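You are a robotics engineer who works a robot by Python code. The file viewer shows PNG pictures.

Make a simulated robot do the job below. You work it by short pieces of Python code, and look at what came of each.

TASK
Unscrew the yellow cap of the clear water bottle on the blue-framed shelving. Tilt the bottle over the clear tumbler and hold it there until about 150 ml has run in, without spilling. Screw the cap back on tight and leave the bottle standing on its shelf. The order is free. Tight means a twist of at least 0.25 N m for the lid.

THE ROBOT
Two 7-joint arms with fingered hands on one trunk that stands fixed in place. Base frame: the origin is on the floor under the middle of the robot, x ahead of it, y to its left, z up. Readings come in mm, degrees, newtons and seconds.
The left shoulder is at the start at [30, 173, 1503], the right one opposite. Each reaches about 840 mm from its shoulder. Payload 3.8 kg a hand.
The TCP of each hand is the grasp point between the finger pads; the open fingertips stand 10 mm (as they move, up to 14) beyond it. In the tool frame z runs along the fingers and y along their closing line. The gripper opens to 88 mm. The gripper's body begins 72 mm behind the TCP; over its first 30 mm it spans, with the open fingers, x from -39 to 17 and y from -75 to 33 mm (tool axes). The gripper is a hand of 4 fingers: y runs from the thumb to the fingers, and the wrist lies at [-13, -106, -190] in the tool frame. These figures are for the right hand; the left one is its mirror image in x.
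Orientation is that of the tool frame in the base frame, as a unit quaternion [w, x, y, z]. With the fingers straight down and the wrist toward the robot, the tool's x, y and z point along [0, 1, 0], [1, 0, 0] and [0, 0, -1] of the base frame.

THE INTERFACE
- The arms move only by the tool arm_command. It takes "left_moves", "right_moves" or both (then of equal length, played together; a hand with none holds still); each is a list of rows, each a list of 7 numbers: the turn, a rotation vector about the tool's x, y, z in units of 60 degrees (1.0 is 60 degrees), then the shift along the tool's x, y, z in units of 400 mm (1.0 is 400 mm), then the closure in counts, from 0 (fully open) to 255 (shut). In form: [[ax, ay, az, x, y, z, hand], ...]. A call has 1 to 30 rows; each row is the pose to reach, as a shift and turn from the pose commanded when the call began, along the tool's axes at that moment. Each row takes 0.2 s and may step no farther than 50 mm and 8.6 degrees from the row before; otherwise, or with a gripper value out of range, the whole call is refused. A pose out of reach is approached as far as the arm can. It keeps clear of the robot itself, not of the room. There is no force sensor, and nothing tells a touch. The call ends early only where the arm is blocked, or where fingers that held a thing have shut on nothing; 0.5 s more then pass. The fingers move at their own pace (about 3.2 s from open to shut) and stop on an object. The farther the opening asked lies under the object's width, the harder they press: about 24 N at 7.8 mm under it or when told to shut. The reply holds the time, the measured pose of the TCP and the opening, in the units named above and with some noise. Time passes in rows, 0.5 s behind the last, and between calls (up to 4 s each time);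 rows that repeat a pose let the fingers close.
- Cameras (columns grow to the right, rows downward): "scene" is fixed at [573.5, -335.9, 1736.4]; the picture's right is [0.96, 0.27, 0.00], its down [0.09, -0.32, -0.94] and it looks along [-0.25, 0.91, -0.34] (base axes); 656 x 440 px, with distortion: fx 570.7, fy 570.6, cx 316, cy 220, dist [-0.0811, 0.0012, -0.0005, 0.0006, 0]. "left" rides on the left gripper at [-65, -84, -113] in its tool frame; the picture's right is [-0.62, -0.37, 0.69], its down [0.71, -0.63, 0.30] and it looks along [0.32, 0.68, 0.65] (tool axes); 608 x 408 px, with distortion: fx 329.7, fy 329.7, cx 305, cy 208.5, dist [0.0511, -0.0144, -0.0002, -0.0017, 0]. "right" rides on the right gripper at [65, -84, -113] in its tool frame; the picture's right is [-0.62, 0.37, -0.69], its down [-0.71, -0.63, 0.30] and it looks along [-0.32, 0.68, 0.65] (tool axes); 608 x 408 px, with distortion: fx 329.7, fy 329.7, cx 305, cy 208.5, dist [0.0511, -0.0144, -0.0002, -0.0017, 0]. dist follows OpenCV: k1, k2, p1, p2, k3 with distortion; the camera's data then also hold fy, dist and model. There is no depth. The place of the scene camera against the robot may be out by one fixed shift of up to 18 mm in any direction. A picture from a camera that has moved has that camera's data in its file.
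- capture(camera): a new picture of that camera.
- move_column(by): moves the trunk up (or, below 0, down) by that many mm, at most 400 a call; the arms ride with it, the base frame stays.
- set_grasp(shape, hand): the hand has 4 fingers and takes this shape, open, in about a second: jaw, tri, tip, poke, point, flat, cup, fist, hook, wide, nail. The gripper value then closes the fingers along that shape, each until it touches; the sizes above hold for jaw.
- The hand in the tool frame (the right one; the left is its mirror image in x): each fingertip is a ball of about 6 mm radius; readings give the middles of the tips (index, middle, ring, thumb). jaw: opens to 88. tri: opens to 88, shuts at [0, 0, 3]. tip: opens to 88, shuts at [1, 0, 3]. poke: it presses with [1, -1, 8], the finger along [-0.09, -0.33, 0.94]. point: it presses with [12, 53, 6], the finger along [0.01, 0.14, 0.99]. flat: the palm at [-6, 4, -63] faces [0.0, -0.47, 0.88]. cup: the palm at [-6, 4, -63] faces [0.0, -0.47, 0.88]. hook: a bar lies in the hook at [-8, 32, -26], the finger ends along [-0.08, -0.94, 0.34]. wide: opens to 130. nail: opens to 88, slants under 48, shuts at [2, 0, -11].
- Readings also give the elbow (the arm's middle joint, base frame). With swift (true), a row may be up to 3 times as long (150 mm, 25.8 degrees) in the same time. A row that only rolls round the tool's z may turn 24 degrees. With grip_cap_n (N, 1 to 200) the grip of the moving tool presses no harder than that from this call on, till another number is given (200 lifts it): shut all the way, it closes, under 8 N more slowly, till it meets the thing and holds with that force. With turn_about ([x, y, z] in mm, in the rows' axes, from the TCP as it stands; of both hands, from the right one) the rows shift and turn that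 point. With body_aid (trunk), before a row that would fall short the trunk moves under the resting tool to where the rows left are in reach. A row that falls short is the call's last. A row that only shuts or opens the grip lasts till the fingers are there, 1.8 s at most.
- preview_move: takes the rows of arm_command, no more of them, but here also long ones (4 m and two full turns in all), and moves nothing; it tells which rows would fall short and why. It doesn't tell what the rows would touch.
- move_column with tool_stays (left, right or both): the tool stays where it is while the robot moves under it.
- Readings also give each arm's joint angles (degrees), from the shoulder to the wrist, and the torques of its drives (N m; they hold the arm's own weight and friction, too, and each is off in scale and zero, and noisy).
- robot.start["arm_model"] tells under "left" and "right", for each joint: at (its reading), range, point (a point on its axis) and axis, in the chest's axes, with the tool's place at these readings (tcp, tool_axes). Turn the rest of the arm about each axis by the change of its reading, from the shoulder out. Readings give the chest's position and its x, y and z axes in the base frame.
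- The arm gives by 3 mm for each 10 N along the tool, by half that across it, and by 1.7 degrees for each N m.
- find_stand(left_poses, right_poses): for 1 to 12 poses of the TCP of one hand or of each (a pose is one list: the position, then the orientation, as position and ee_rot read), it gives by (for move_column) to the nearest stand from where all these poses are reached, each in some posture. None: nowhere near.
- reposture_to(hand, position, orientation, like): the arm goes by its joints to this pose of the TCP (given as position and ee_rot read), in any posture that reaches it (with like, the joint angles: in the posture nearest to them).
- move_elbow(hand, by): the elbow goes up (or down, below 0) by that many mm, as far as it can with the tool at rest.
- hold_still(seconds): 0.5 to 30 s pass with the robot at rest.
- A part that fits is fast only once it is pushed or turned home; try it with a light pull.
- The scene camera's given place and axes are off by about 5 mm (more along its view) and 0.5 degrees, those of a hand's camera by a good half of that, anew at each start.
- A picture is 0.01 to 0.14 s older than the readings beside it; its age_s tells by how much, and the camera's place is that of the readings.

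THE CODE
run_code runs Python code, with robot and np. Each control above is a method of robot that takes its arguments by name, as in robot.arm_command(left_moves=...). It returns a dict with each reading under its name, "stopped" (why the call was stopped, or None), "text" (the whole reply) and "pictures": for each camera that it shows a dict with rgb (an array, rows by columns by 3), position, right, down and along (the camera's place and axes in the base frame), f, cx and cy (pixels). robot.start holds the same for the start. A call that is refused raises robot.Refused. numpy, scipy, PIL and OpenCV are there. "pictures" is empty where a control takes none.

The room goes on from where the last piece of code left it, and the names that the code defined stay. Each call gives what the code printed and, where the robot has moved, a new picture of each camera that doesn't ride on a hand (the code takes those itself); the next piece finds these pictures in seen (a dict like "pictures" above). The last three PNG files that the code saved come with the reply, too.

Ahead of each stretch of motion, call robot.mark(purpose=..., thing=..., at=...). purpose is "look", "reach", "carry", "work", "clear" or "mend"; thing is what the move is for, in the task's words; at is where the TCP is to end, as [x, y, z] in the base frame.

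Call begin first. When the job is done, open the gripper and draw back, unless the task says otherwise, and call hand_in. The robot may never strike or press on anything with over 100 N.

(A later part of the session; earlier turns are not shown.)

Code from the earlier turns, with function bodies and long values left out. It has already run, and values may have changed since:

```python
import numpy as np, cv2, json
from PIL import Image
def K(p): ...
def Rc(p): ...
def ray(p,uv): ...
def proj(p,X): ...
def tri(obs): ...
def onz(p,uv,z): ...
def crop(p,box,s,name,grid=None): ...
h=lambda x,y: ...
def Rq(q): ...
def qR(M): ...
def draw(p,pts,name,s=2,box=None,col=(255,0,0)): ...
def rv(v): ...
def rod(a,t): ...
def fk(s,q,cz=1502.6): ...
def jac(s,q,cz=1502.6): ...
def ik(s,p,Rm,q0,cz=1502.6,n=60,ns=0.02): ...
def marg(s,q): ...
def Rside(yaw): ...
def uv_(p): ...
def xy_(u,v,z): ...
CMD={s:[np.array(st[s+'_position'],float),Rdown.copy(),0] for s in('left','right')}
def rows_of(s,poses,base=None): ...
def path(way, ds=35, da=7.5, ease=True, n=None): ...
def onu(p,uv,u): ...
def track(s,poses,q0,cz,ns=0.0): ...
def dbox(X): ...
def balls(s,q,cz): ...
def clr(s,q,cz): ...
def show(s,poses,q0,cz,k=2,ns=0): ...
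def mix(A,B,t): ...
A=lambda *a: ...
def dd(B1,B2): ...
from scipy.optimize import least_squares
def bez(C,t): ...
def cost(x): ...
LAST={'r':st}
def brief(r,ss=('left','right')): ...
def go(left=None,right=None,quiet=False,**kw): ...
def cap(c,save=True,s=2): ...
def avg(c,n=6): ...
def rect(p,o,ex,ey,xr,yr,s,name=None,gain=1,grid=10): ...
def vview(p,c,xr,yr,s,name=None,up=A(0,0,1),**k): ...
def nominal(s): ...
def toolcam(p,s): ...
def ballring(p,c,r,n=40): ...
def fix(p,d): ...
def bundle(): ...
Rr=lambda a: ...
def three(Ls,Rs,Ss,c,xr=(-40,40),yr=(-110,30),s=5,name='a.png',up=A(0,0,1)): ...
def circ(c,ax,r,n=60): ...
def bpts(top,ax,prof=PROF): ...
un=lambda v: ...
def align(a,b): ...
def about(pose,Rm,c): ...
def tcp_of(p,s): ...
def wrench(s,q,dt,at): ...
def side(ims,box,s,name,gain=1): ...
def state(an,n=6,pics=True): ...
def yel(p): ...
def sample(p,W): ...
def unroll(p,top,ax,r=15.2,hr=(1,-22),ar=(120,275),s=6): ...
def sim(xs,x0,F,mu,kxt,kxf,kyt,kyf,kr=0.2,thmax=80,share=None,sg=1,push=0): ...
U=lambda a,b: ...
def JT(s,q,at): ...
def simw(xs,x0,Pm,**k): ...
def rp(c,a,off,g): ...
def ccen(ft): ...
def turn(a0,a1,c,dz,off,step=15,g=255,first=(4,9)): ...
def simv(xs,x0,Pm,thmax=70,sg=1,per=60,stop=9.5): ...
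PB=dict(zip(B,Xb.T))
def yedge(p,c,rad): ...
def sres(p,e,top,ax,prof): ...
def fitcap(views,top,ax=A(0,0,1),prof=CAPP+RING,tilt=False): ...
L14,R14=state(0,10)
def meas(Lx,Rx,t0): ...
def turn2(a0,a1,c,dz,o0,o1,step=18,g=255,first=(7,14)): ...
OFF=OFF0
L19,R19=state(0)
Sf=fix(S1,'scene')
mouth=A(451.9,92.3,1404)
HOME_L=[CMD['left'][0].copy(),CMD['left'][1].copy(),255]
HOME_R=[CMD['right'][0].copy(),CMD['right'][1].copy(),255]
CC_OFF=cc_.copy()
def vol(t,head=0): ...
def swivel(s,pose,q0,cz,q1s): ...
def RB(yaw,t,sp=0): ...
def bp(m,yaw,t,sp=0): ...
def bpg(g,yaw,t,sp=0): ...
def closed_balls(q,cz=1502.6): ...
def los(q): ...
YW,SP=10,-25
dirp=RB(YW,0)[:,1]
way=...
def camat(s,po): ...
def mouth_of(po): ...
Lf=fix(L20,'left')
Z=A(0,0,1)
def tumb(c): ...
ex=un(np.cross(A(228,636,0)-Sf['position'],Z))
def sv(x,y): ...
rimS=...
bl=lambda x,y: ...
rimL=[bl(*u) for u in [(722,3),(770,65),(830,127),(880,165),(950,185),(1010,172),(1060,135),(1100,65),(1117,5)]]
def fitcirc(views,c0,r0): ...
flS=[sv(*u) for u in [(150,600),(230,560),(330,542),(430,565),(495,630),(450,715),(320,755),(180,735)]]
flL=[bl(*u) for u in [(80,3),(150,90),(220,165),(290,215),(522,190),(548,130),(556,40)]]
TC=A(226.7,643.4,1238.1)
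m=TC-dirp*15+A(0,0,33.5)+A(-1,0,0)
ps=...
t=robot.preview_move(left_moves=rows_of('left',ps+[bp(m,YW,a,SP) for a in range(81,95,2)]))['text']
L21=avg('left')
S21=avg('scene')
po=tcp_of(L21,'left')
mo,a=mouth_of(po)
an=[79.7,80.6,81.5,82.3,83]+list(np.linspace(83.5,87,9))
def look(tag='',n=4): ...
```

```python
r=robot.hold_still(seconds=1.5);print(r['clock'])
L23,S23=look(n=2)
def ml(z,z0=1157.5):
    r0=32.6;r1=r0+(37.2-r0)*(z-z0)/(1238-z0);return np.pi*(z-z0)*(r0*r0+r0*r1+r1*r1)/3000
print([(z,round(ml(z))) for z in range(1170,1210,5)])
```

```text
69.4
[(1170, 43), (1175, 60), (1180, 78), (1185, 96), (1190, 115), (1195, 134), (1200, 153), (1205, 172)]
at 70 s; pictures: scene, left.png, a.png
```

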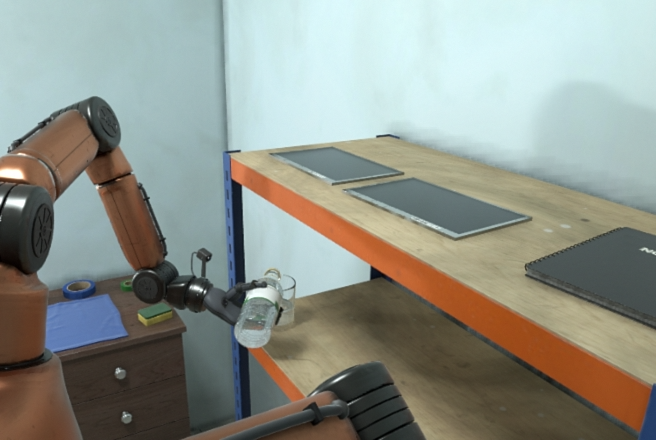

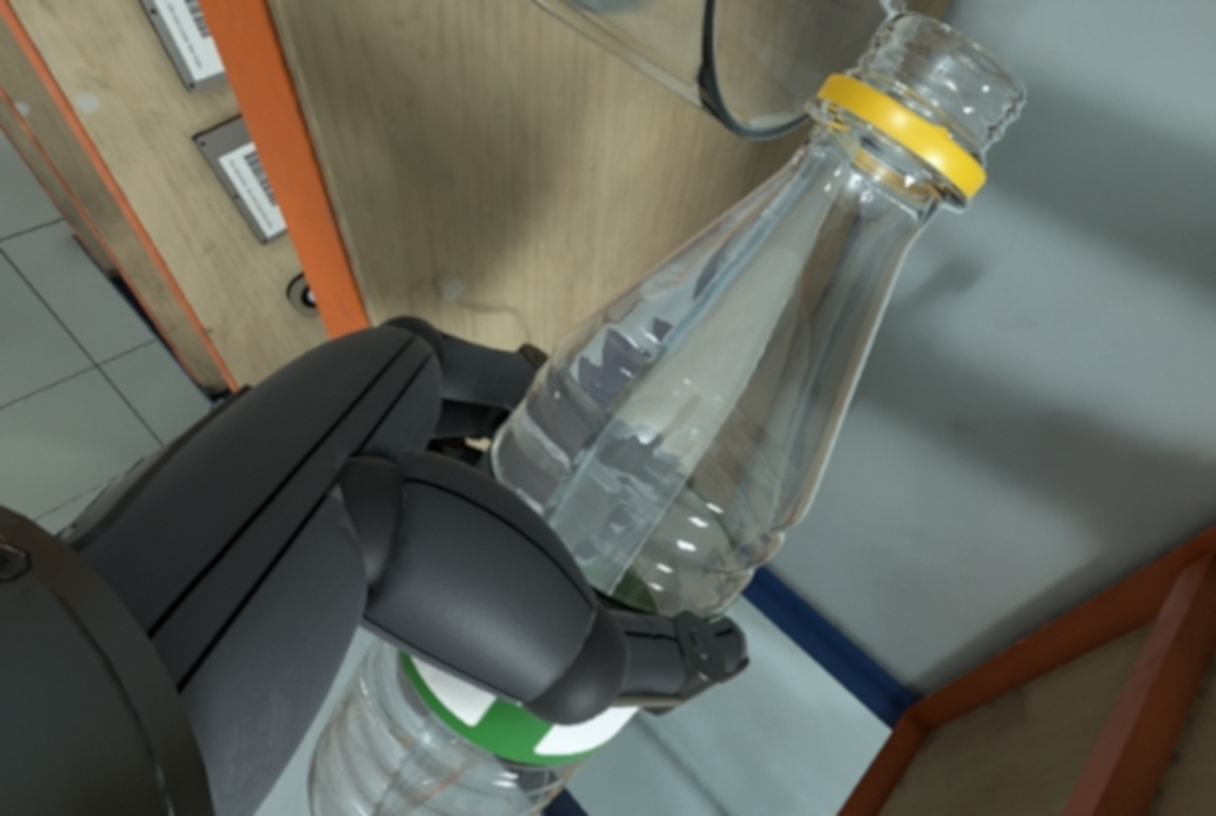

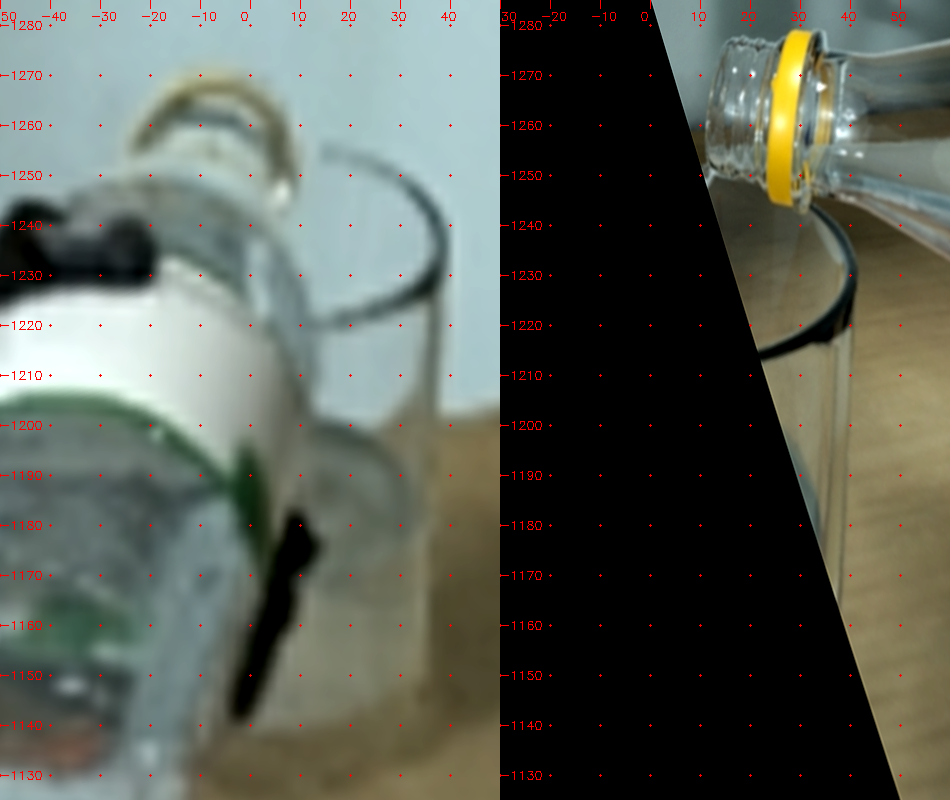

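```python
m2=m+A(1.5,1,1.5)
r=go(left=[bp(m+(m2-m)*k,YW,87+2.3*k,SP) for k in (.2,.45,.7,.9,1)]+[bp(m2,YW,89.3,SP)]*12)
L24,S24=look(n=2)
for Lx in(L23,L24):mo,a=mouth_of(tcp_of(Lx,'left'));print(mo,np.degrees(np.arccos(a[2])))
def levels(Lx,Sx_,zs,name='b.png'):
    o=[]
    for p,box,s in((fix(Lx,'left'),(255,0,385,70),7),(fix(Sx_,'scene'),(265,280,305,329),10)):
        im=p['rgb'][box[1]:box[3],box[0]:box[2]].astype(float);lo,hi=np.percentile(im,[4,98]);a=cv2.resize(np.clip((im-lo)*255/(hi-lo),0,255).astype('u1'),None,fx=s,fy=s,interpolation=cv2.INTER_CUBIC)
        for z,col in zip(zs,[(255,0,0),(0,255,0),(0,0,255)]):
            for u in proj(p,circ(A(TC[0],TC[1],z),Z,32.6+4.6*(z-1157.5)/80.5+(1.1 if z>1237 else 0),70)):cv2.circle(a,(int((u[0]-box[0]+.5)*s),int((u[1]-box[1]+.5)*s)),1,col,-1)
        o.append(a)
    Image.fromarray(np.hstack(o)).save(name)
levels(L24,S24,(1190,1199,1238.1))
```

```text
stopped None clock 77.5 chest [-1.2, 0.9, 1503.4]
left [259.4, 524.0, 1272.4] err [-2.5  0.6 -6. ] [-0.4 -0.2  0.1] w 43.3 q [111.8, 53.4, 28.9, 115.6, -94.4, -57.3, 169.6] elb [-56.1, 480.1, 1571.8] tq [0.43, -12.76, 3.12, 0.24, -0.12, -1.3, -0.1]
[ 226.7   629.53 1264.36] 87.25349491241019
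[ 228.36  630.82 1266.59] 89.6890100158331
at 78 s; pictures: scene, left.png, a.png, b.png
```

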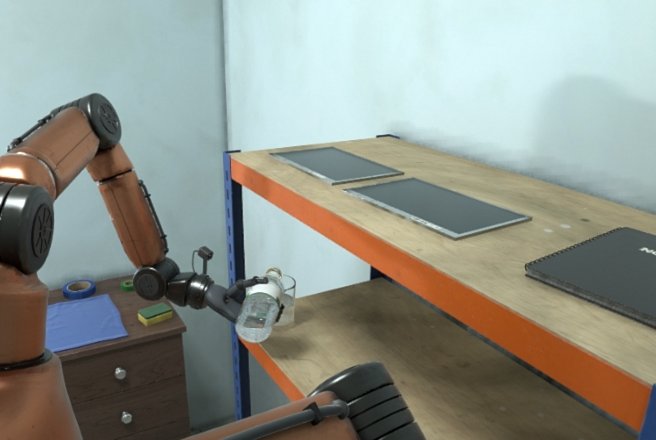

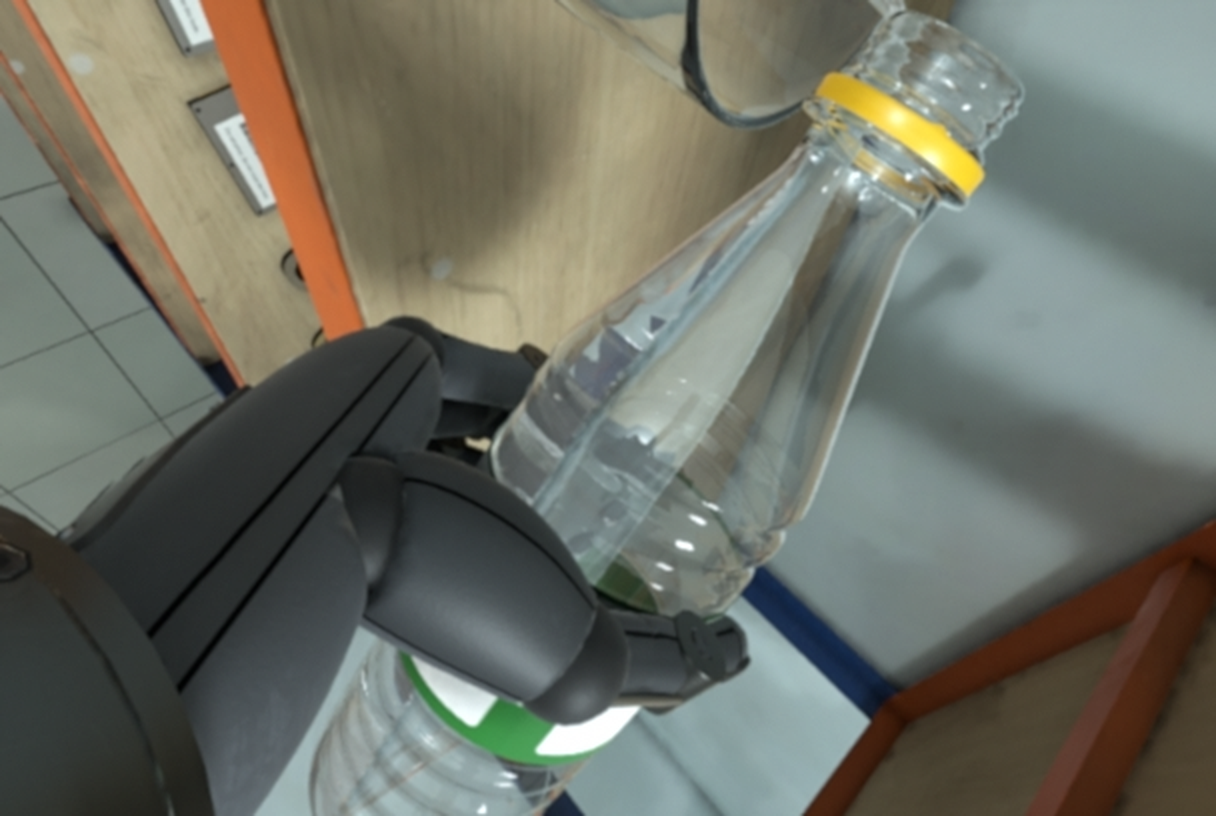

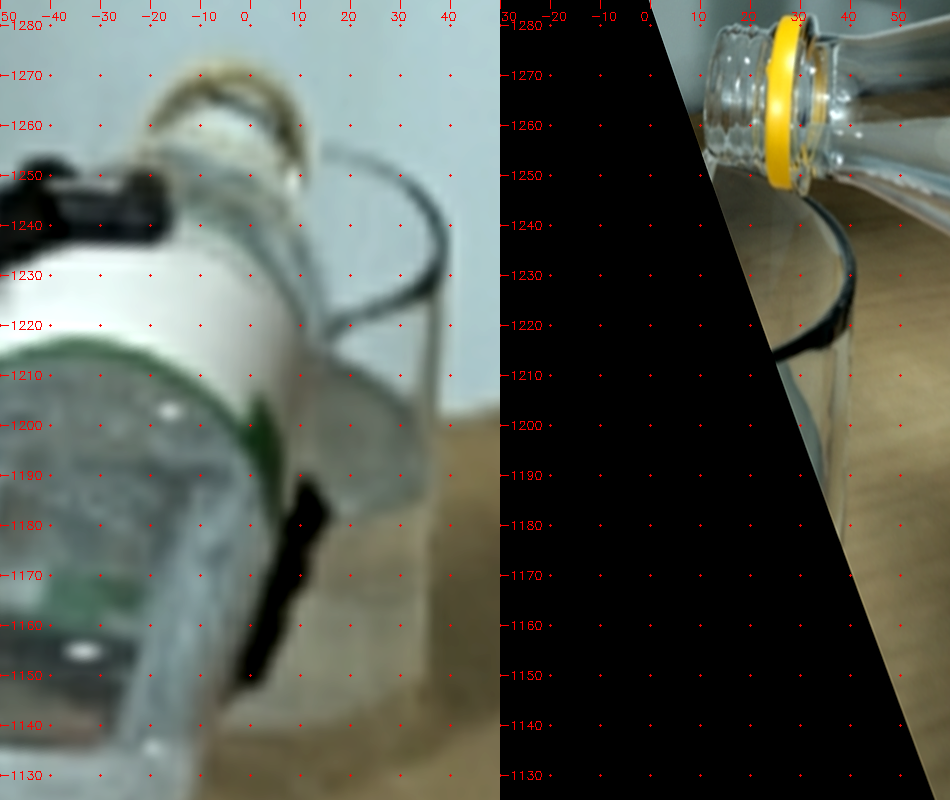

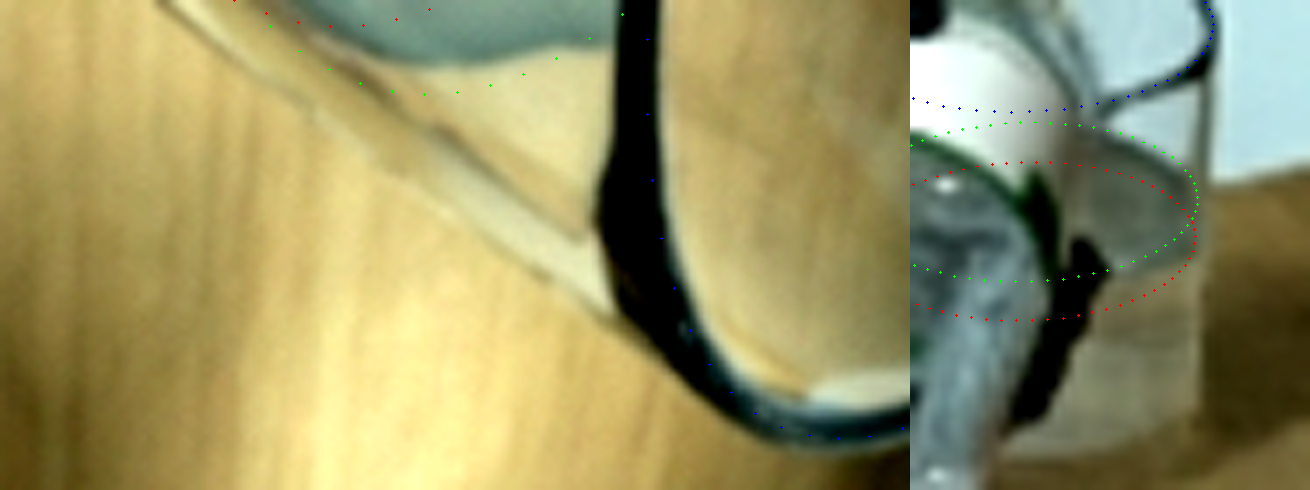

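```python
ps=[bp(m2,YW,a,SP) for a in(88,85.5,82.5,79.5,76.5)]
ps+=path([ps[-1],bp(m-dirp*8+A(0,0,28),YW,68,SP),bp(m-dirp*32+A(0,0,64),YW,55,SP)],17,3.6,ease=False)+[bp(m-dirp*35+A(0,0,67),YW,53.6,SP)]
r=go(left=ps)
L25,S25=look(n=8);levels(L25,S25,(1190,1199,1238.1))
draw(fix(L25,'left'),circ(A(TC[0],TC[1],1199),Z,35,90)+circ(TC,Z,38.3,90)+circ(A(TC[0],TC[1],1157.5),Z,32.6,90),'c.png',5,(80,0,330,90))
```

```text
stopped None clock 84.8 chest [-1.0, 0.7, 1504.0]
left [261.6, 505.7, 1273.9] err [-1.8  0.4 -4.7] [-0.5 -0.1 -0. ] w 43.3 q [111.9, 52.5, 28.7, 121.9, -81.0, -57.8, 123.2] elb [-58.1, 479.9, 1574.8] tq [0.62, -11.84, 2.94, 0.39, -0.42, -1.1, 0.02]
at 85 s; pictures: scene, a.png, b.png, c.png
```

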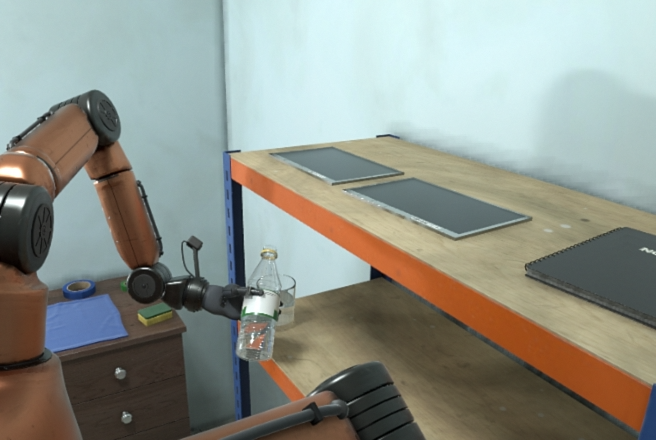

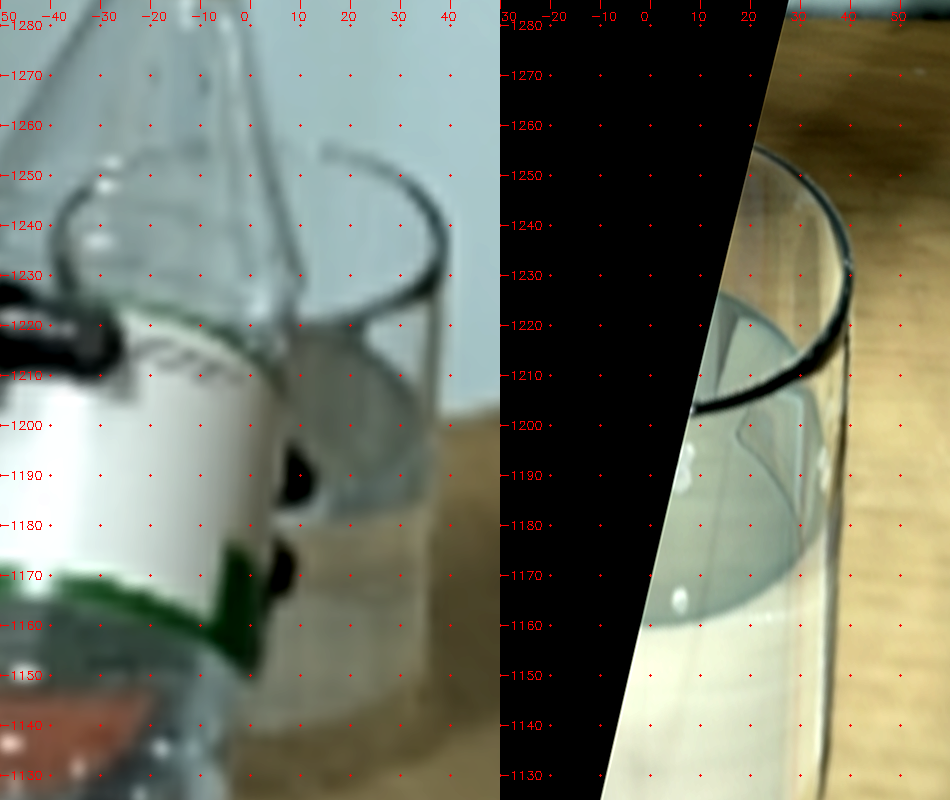

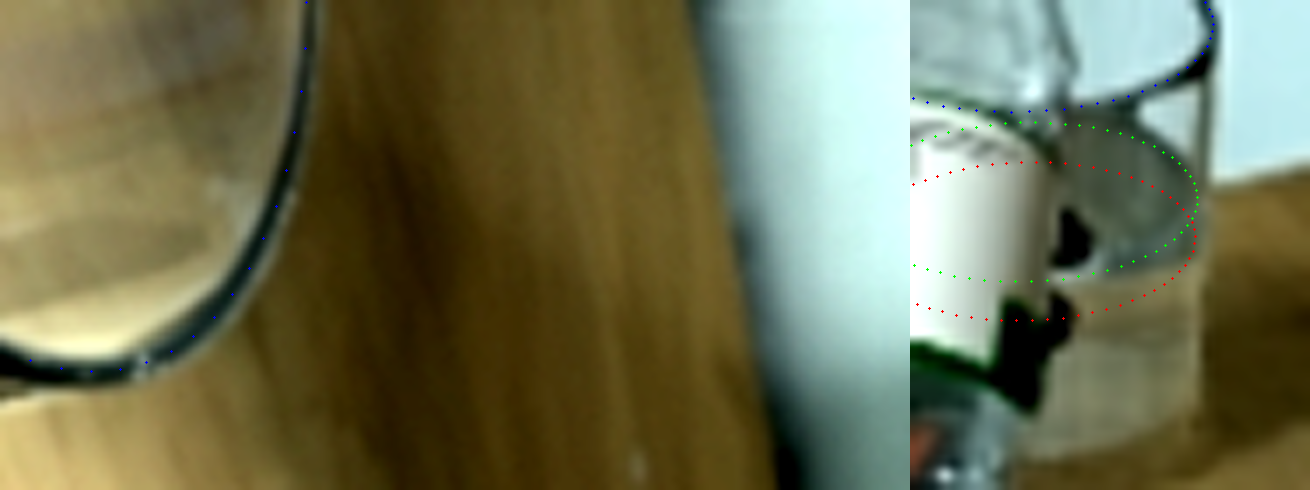

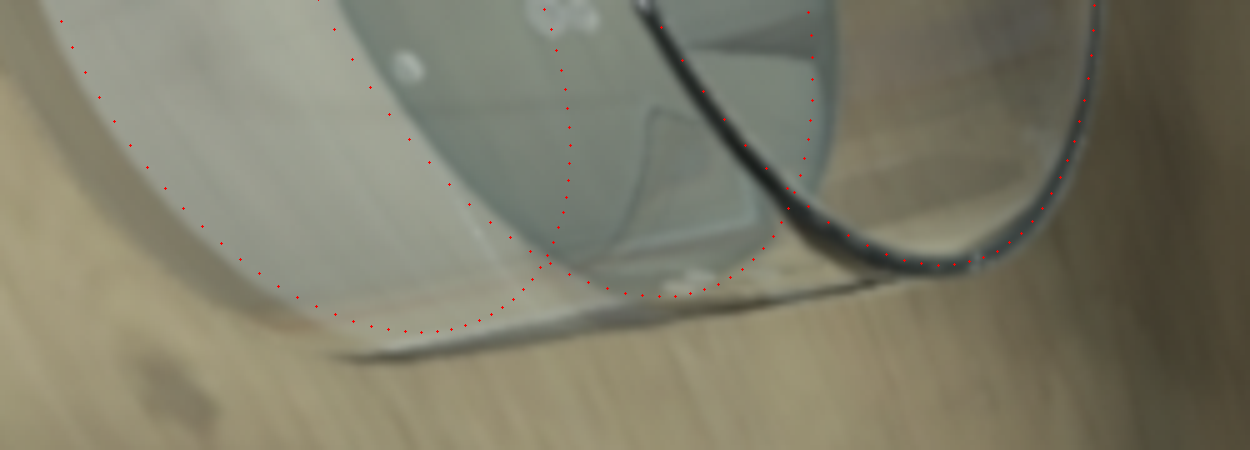

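```python
pl_=path([CMD['left'],way[2],way[1],tuple(HOME_L)],28,5.5)
up=(HOME_R[0]+A(0,0,22),Rr(140),255);pr=path([CMD['right'],up],n=12);pr+=[up]*(len(pl_)-len(pr))
TL_=track('left',pl_,LAST['r']['left_joint angles'],1502.6);TR_=track('right',pr,LAST['r']['right_joint angles'],1502.6)
print(len(pl_),[dd(balls('left',a[0],1502.6),balls('right',b[0],1502.6)) for a,b in zip(TL_,TR_)],min(clr('left',a[0],1502.6) for a in TL_),TL_[-1])
t=robot.preview_move(left_moves=rows_of('left',pl_),right_moves=rows_of('right',pr))['text'];print(t[:100])
if t.startswith('every'):
    robot.mark(purpose='carry',thing='clear water bottle',at=[float(v) for v in HOME_L[0]])
    r=go(left=pl_,right=pr)
    L26,R26=state(0,10);S26=avg('scene',8);cap('right');print(three(L26,R26,S26,mouth,yr=(-110,45),name='a.png'))
```

```text
23 [231, 231, 231, 231, 231, 231, 231, 231, 231, 231, 225, 199, 173, 149, 127, 108, 91, 75, 64, 61, 66, 75, 82] (36, 5) (array([  46.17,   93.67,   40.67,  133.33,  -26.85, -109.94,    6.59]), np.float64(3.562733479464403e-11))
every row is in reach
left fingertips at the last pose, as now bent (base frame): [[482.0, 113.0, 12
stopped None clock 89.8 chest [1.1, 0.7, 1501.0]
left [466.7, 87.7, 1294.3] err [-0.4  1.9 -0. ] [-0.7 -0.5 -0.1] w 43.1 q [50.0, 96.9, 42.7, 133.7, -30.7, -107.6, 2.4] elb [255.8, 365.1, 1359.3] tq [-3.73, -8.98, 5.05, 3.51, -1.2, -0.15, 0.01]
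right [452.1, 90.8, 1432.8] err [ 0.3 -0.1 -1.8] [ 0.2 -0.1 -0.2] w 19.3 q [3.1, 70.8, 64.8, 64.5, -35.9, 89.8, -84.0] elb [341.0, -191.6, 1594.3] tq [-5.24, -14.65, 5.64, -2.29, 0.51, 0.06, 0.04]
L [ 465.2    84.51 1295.58] [-0.72 -0.38 -0.1 ] [[-5.2, 29.7, 2.5], [9.6, 31.0, 2.8], [22.8, 32.2, -0.3], [0.1, -29.9, 2.1]] [-3.73, -8.98, 5.05, 3.51, -1.2, -0.15, 0.01]
R [ 450.97   91.31 1432.87] [ 0.06  0.13 -0.  ] [[6.3, 16.4, 3.8], [-7.7, 15.8, 2.6], [-22.9, 10.9, 0.0], [1.6, -18.9, 2.2]]
[array([ 0.32, -0.95,  0.  ]), array([ 0.98,  0.21, -0.  ]), array([ 0.96,  0.28, -0.  ])]
at 90 s; pictures: scene, right.png, a.png
```

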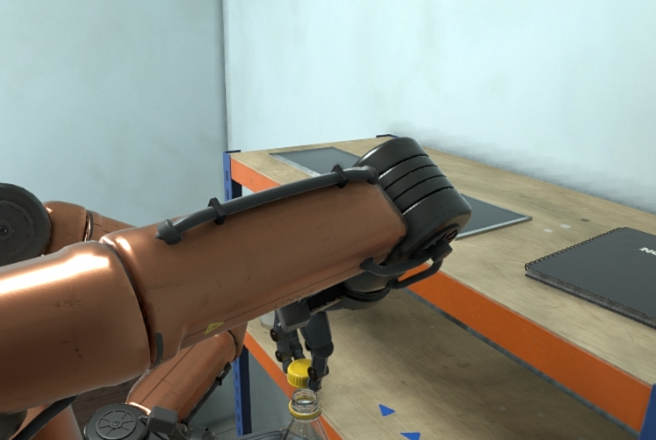

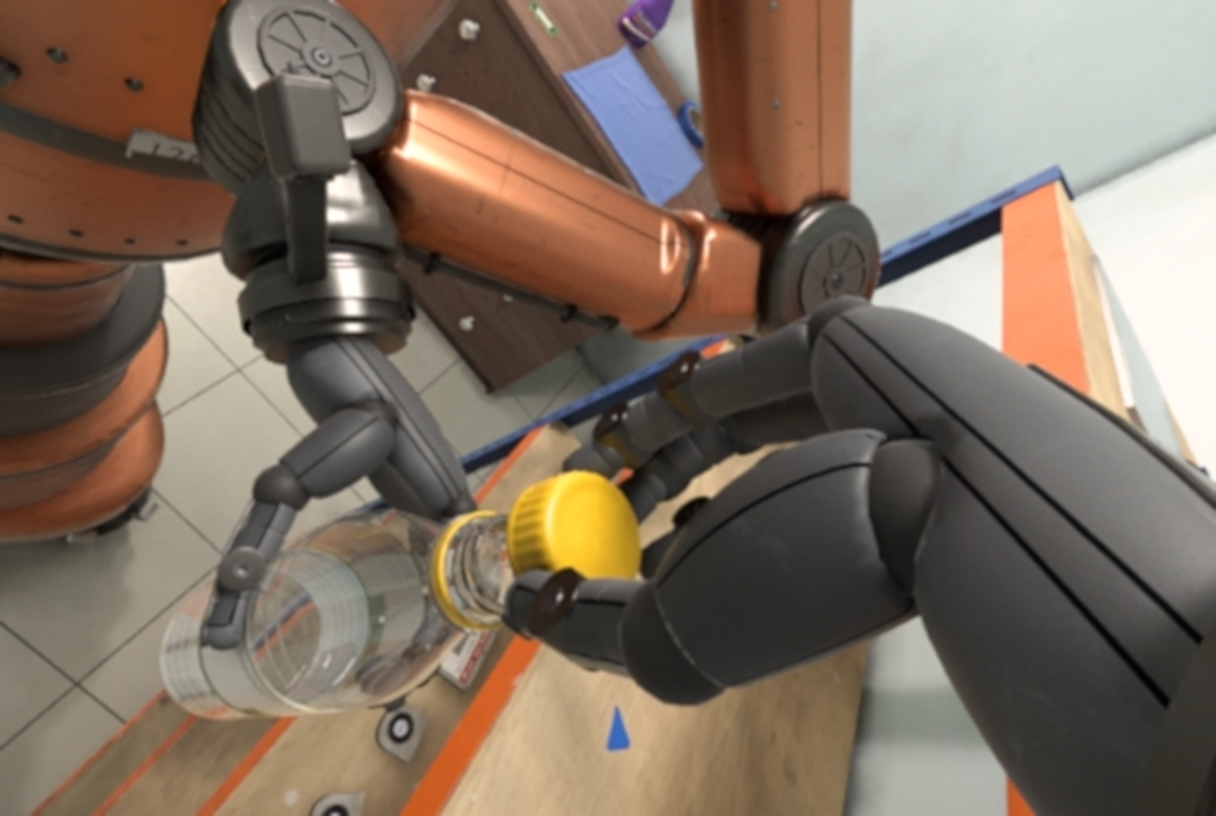

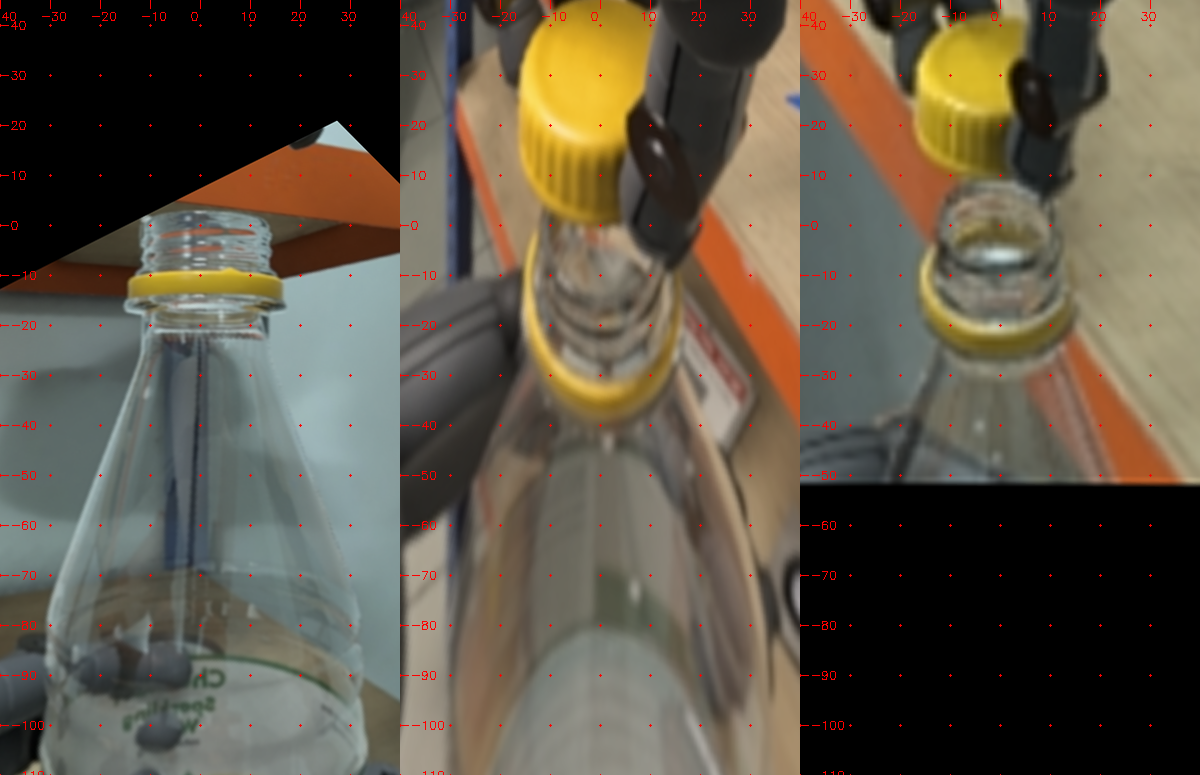

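```python
cc_=CC_OFF+A(1.1,.2,6)
robot.mark(purpose='carry',thing='yellow cap',at=[float(v) for v in rp(cc_-A(0,0,10),140,OFF,0)[0]])
r=go(right=[rp(cc_+A(0,0,9),140,OFF,255),rp(cc_+A(0,0,3),140,OFF,255),rp(cc_,140,OFF,255)])
L27,R27=state(0,8);S27=avg('scene',8);print(three(L27,R27,S27,mouth,xr=(-25,25),yr=(-45,35),s=8,name='a.png'));side([R19,R27],(210,200,350,340),5,'b.png')
```

```text
stopped None clock 90.7 chest [0.9, 0.7, 1501.1]
right [451.7, 91.7, 1416.7] err [-1.2  0.6 -1.9] [ 0.3 -0.  -0.2] w 19.3 q [3.8, 71.9, 63.9, 65.4, -36.6, 88.3, -84.7] elb [341.7, -191.5, 1583.5] tq [-4.73, -14.55, 5.4, -1.83, 0.45, -0.03, 0.07]
L [ 465.15   84.88 1295.5 ] [-0.73 -0.4  -0.15] [[-5.2, 29.7, 2.5], [9.6, 31.0, 2.8], [22.8, 32.2, -0.3], [0.1, -29.9, 2.1]] [-3.83, -8.87, 4.89, 3.53, -1.21, -0.2, -0.06]
R [ 450.85   91.09 1417.33] [ 0.04  0.14 -0.07] [[6.3, 16.4, 3.8], [-7.7, 15.8, 2.6], [-22.9, 10.9, 0.0], [1.6, -18.9, 2.2]]
[array([ 0.32, -0.95,  0.  ]), array([ 0.98,  0.21, -0.  ]), array([ 0.96,  0.28, -0.  ])]
at 91 s; pictures: scene, a.png, b.png
```

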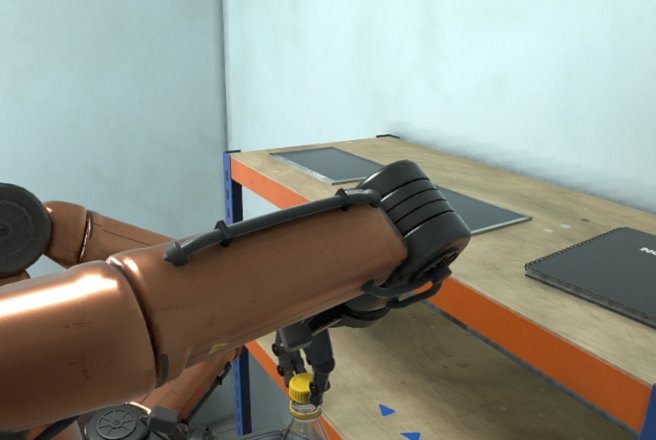

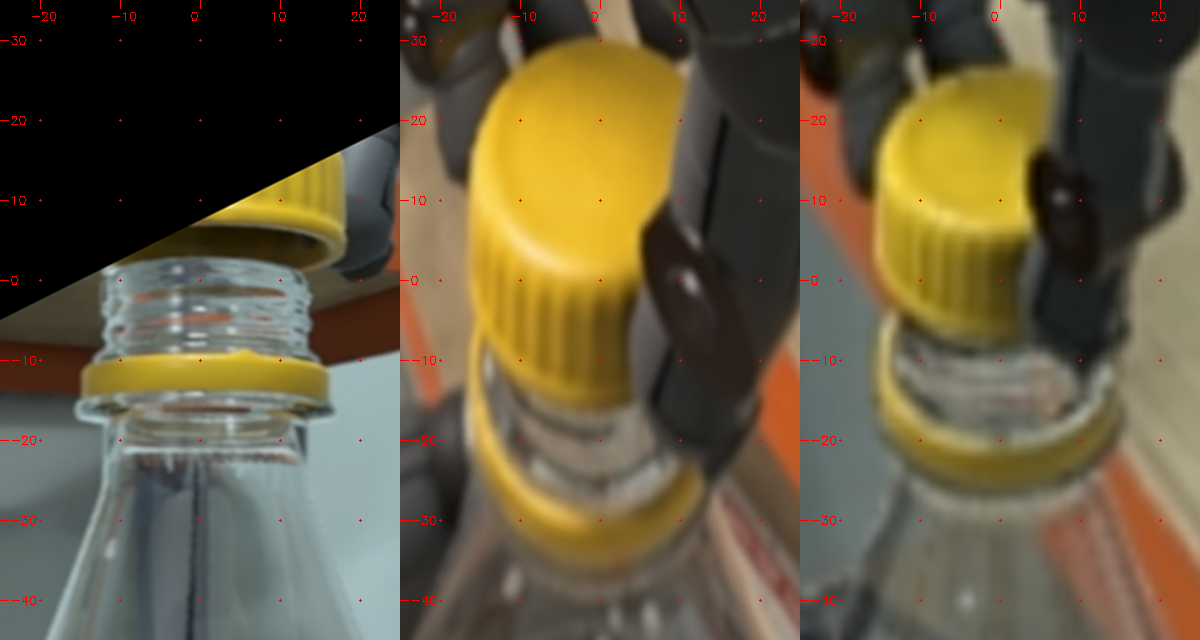

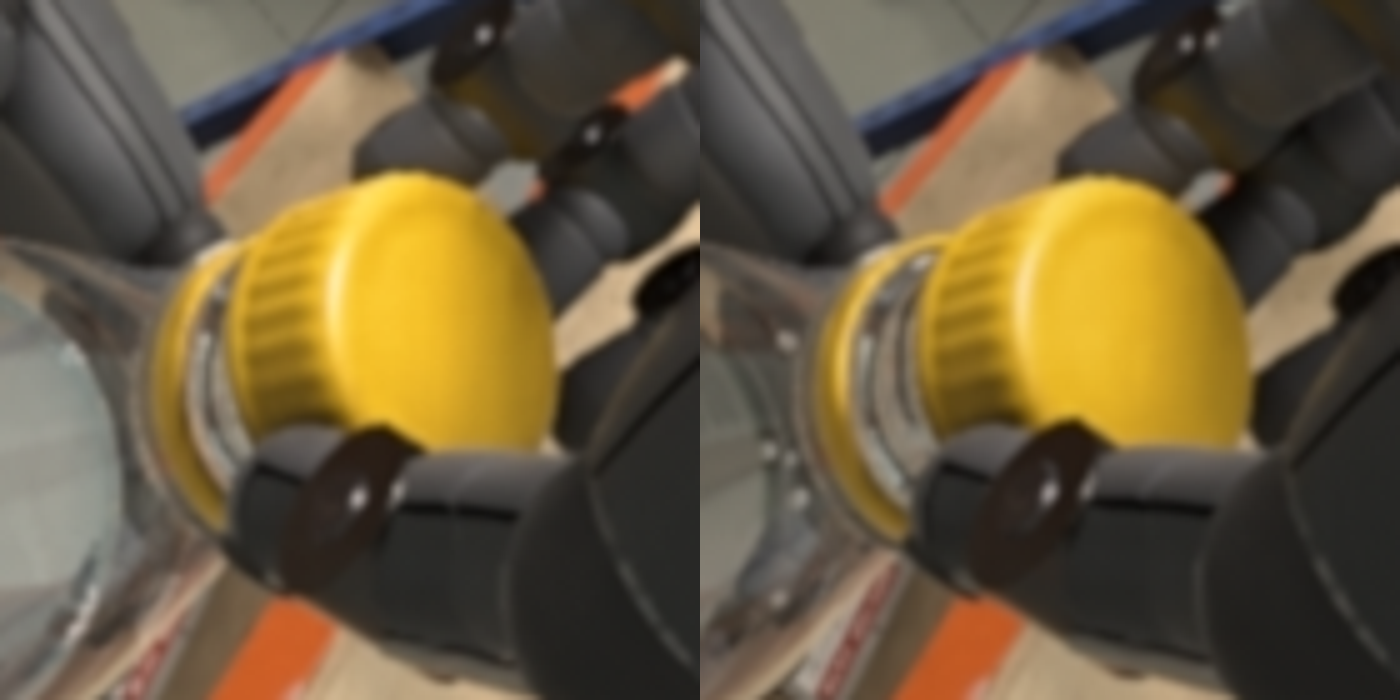

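```python
cc_=cc_+A(-.6,1.9,0)
r=go(right=[rp(cc_+A(0,0,-d),140,OFF,255) for d in(.5,3,6.5,9.5,11)]);cc_=cc_+A(0,0,-11)
L28,R28=state(0,4);S28=avg('scene',4);three(L28,R28,S28,mouth,xr=(-25,25),yr=(-45,35),s=8,name='a.png');
```

```text
stopped None clock 91.9 chest [0.5, 0.4, 1503.0]
right [451.5, 94.1, 1405.1] err [-0.8  1.1 -2.5] [ 0.1  0.  -0.2] w 19.3 q [4.5, 73.6, 65.3, 66.1, -38.8, 87.8, -84.1] elb [346.1, -193.3, 1578.8] tq [-5.14, -14.28, 5.37, -2.07, 0.44, -0.05, -0.03]
L [ 465.09   84.85 1295.2 ] [-0.75 -0.35 -0.15] [[-5.2, 29.7, 2.5], [9.6, 31.0, 2.8], [22.8, 32.2, -0.3], [0.1, -29.9, 2.1]] [-3.66, -8.5, 4.97, 3.62, -1.38, -0.12, -0.01]
R [ 450.73   92.92 1406.37] [ 0.06  0.17 -0.09] [[6.3, 16.4, 3.8], [-7.7, 15.8, 2.6], [-22.9, 10.9, 0.0], [1.6, -18.9, 2.2]]
at 92 s; pictures: scene, a.png
```

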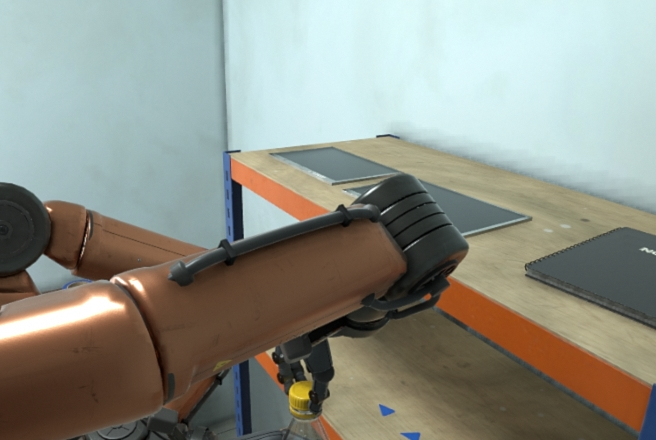

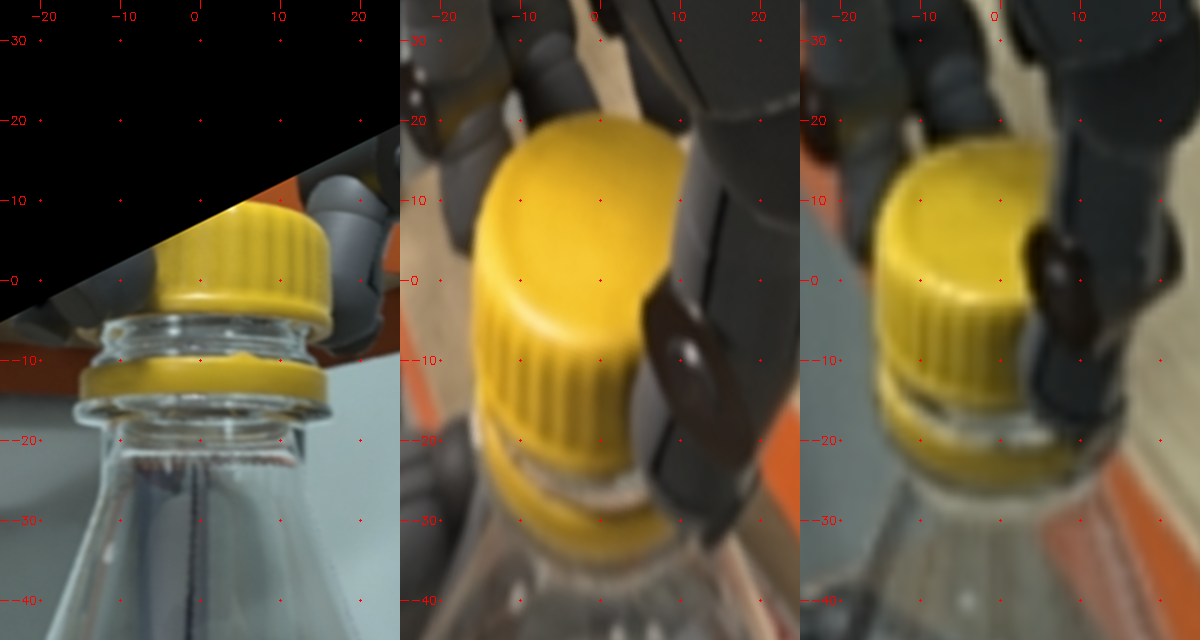

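```python
robot.mark(purpose='work',thing='yellow cap',at=[float(v) for v in rp(cc_-A(0,0,3.5),-70,OFF,0)[0]])
cc_=cc_+A(0,0,-1.3)
r=go(right=turn2(140,-70,cc_,-2.2,OFF,OFF,16,first=(4,9,14)));cc_=cc_+A(0,0,-2.2);print(ccen(r['right_fingertips']))
L29,R29=state(0,6);S29=avg('scene',4);three(L29,R29,S29,mouth,xr=(-25,25),yr=(-45,35),s=8,name='a.png');side([L14,L28,L29],(390,0,560,130),3,'b.png',1.3)
```

```text
stopped None clock 95.4 chest [0.3, 0.4, 1502.8]
right [454.6, 93.8, 1403.8] err [-0.5 -1.2 -0.3] [ 0.1 -0.3 -0.1] w 19.4 q [-55.5, 58.9, -18.1, 77.1, -33.3, 78.3, 126.3] elb [204.8, 5.7, 1714.2] tq [-3.15, -12.72, 0.36, -5.48, -0.18, -0.23, 0.04]
[-1.6 -0.2 18.4]
L [ 464.91   86.38 1293.23] [-0.72 -0.   -0.15] [[-5.2, 29.7, 2.5], [9.6, 31.0, 2.8], [22.8, 32.2, -0.3], [0.1, -29.9, 2.1]] [-4.37, -8.19, 4.6, 3.91, -1.66, 0.1, -0.12]
R [ 454.87   94.91 1403.75] [-0.09 -0.37 -0.06] [[6.3, 16.4, 3.8], [-7.5, 17.2, 2.8], [-22.9, 10.9, 0.0], [0.9, -18.5, 1.4]]
at 95 s; pictures: scene, a.png, b.png
```

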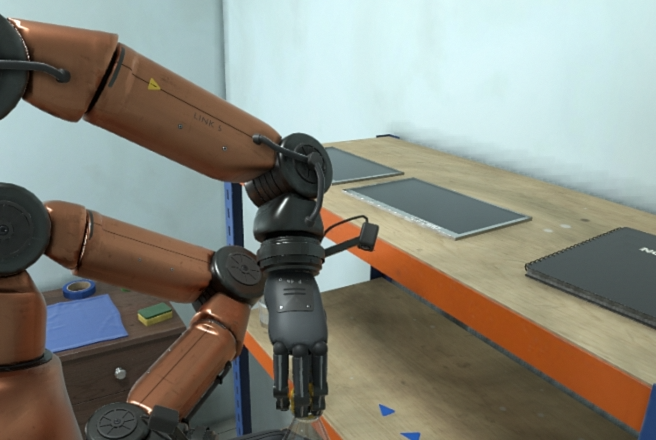

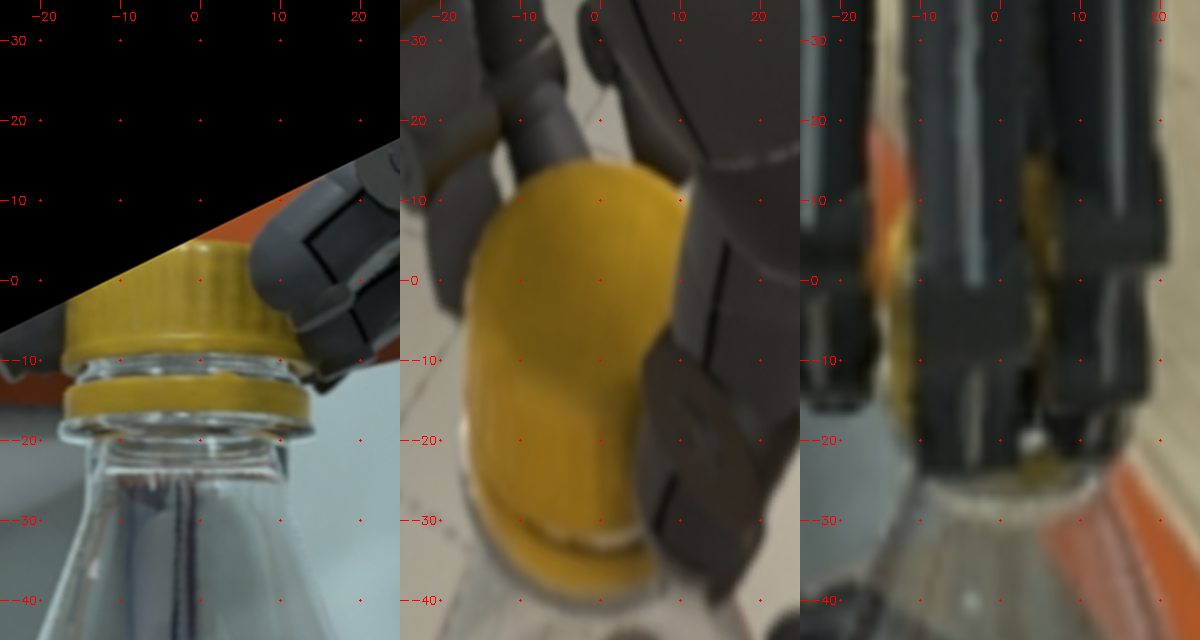

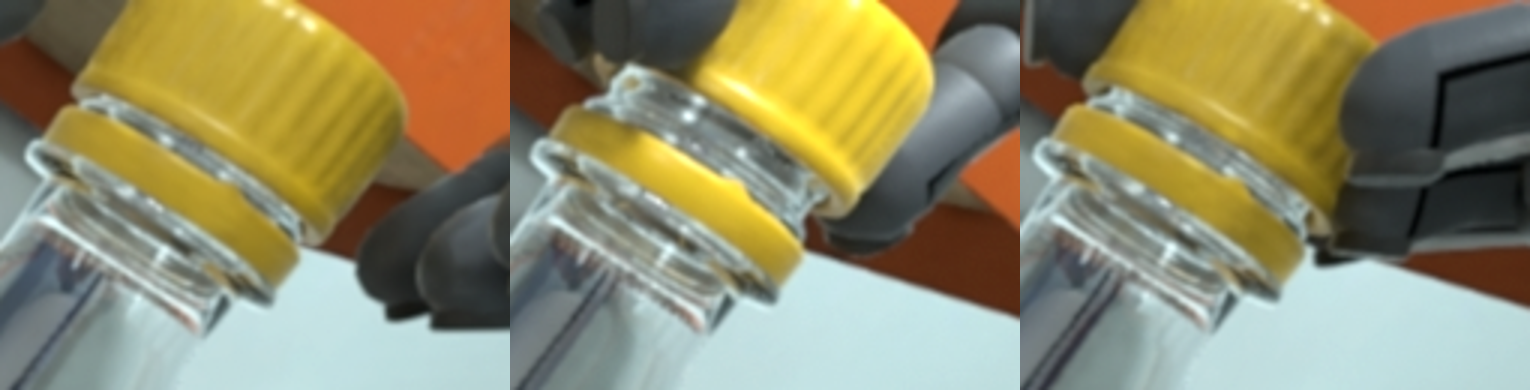

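```python
def simc(xs,x0,Pm,nstop,thmax=70,per=50,ring=True):
    M=len(Pm['F']);Rr_=15.3;rho=5.7;kc=12.;xs=np.array(xs+[0.]);n=len(xs);sgn=np.r_[np.ones(n-1),-1];sg=-1
    dx=np.tile(abs(xs-x0),(M,1));tch=dx<(30 if ring else 19.5);y0=np.maximum(np.sqrt(np.maximum((Rr_+rho)**2-dx**2,0)),10)*sgn
    p0=np.stack([np.tile(xs,(M,1)),y0],-1);Kf=np.zeros((M,n,2));Kf[:,:-1,0]=Pm['kxf'][:,None];Kf[:,:-1,1]=Pm['kyf'][:,None]+.5;Kf[:,-1,0]=Pm['kxt'];Kf[:,-1,1]=Pm['kyt']
    ff=np.zeros((M,n,2));F=Pm['F'];ff[:,:-1,1]=-(F/tch[:,:-1].sum(1))[:,None]*tch[:,:-1];ff[:,-1,1]=F;mu=Pm['mu'][:,None]
    p=p0.copy();c0_=np.tile(A(x0,0),(M,1));c=c0_.copy();s=np.zeros((M,n));out=[];dt=.014;N0=800
    for it in range(N0+thmax*per):
        dth=np.radians(1/per)*sg if it>=N0 else 0
        d=p-c[:,None];l=np.hypot(d[...,0],d[...,1])+1e-9;nn=d/l[...,None];t=np.stack([-nn[...,1],nn[...,0]],-1);N=np.maximum(0,Rr_+rho-l)*kc
        s=np.clip(s,-mu*N/25,mu*N/25);f=N[...,None]*nn+(25*s)[...,None]*t
        dp=dt*(f+ff*min(1,it/400)-Kf*(p-p0));dp[:,-1,0]+=dt*30*np.maximum(0,-p[:,-1,0]-nstop);dc=dt*(-f.sum(1)-Pm['kr'][:,None]*(c-c0_))
        s+=((dc[:,None]-dp)*t).sum(-1)+dth*14.3;p+=dp;c+=dc
        if it>=N0-1 and (it-N0+1)%per==0:out.append(((25*s).sum(1)*.0143*sg,c.copy(),p.copy()))
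    return [np.array([o[i] for o in out]) for i in range(3)]
for ns in(9.5,40):
  for ring in(False,True):
    for x0 in(0,-2,-5):
        t_,c_,p_=simc([5,-9,-22.5],x0,PB,ns,ring=ring);print(ns,ring,x0,np.percentile(t_.max(0),[10,50,90]),np.median(t_.argmax(0)),np.median(t_,1)[10::10],np.median(p_[:,:,-1,0],1)[10::10].round(),np.median(c_[:,:,0],1)[10::10].round())
```

```text
9.5 False 0 [0.53 0.63 0.72] 30.0 [0.15 0.24 0.6  0.4  0.24 0.13 0.06] [ -4.  -8. -10. -10. -10.  -9.  -6.] [-2. -4. -4. -1.  2.  5. 10.]
9.5 False -2 [0.57 0.67 0.76] 32.0 [0.17 0.29 0.63 0.61 0.43 0.29 0.17] [ -4.  -8. -10. -10. -10. -10.  -9.] [ -4.  -5.  -5.  -7.  -9. -11. -14.]
9.5 False -5 [0.55 0.64 0.71] 33.0 [0.3  0.41 0.56 0.55 0.59 0.48 0.3 ] [ -4.  -8. -10. -10. -10. -10. -10.] [-6. -8. -8. -7. -6. -5. -2.]
9.5 True 0 [0.4  0.45 0.51] 34.5 [0.16 0.31 0.43 0.37 0.23 0.13 0.05] [ -4.  -8. -10. -10. -10.  -9.  -6.] [-2. -3. -3. -1.  2.  5. 10.]
9.5 True -2 [0.44 0.51 0.57] 42.5 [0.24 0.38 0.45 0.47 0.37 0.23 0.14] [ -4.  -7. -10. -10. -10. -10.  -9.] [-3. -5. -4. -2.  0.  3.  5.]
9.5 True -5 [0.55 0.64 0.71] 33.0 [0.3  0.41 0.56 0.55 0.59 0.48 0.3 ] [ -4.  -8. -10. -10. -10. -10. -10.] [-6. -8. -8. -7. -6. -5. -2.]
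40 False 0 [0.24 0.4  0.65] 40.5 [0.15 0.24 0.34 0.38 0.36 0.3  0.24] [ -4.  -8. -12. -15. -18. -20. -21.] [-2. -4. -5. -6. -7. -7. -7.]
40 False -2 [0.28 0.44 0.72] 49.0 [0.17 0.29 0.38 0.42 0.41 0.4  0.33] [ -4.  -8. -12. -15. -18. -20. -22.] [-4. -5. -7. -8. -8. -9. -9.]
40 False -5 [0.36 0.49 0.71] 38.0 [0.3  0.41 0.44 0.45 0.46 0.44 0.41] [ -4.  -8. -11. -13. -15. -17. -19.] [-6. -8. -9. -9. -9. -9. -8.]
40 True 0 [0.27 0.39 0.5 ] 25.0 [0.16 0.31 0.36 0.32 0.26 0.18 0.11] [ -4.  -8. -11. -12. -14. -15. -14.] [-2. -3. -4. -3. -2. -2.  1.]
40 True -2 [0.31 0.42 0.53] 26.0 [0.24 0.38 0.4  0.38 0.33 0.28 0.19] [ -4.  -7. -10. -12. -13. -15. -16.] [-3. -5. -5. -4. -3. -3. -2.]
40 True -5 [0.36 0.49 0.71] 38.0 [0.3  0.41 0.44 0.45 0.46 0.44 0.41] [ -4.  -8. -11. -13. -15. -17. -19.] [-6. -8. -9. -9. -9. -9. -8.]
at 95 s; pictures: none, as the robot has not moved
```

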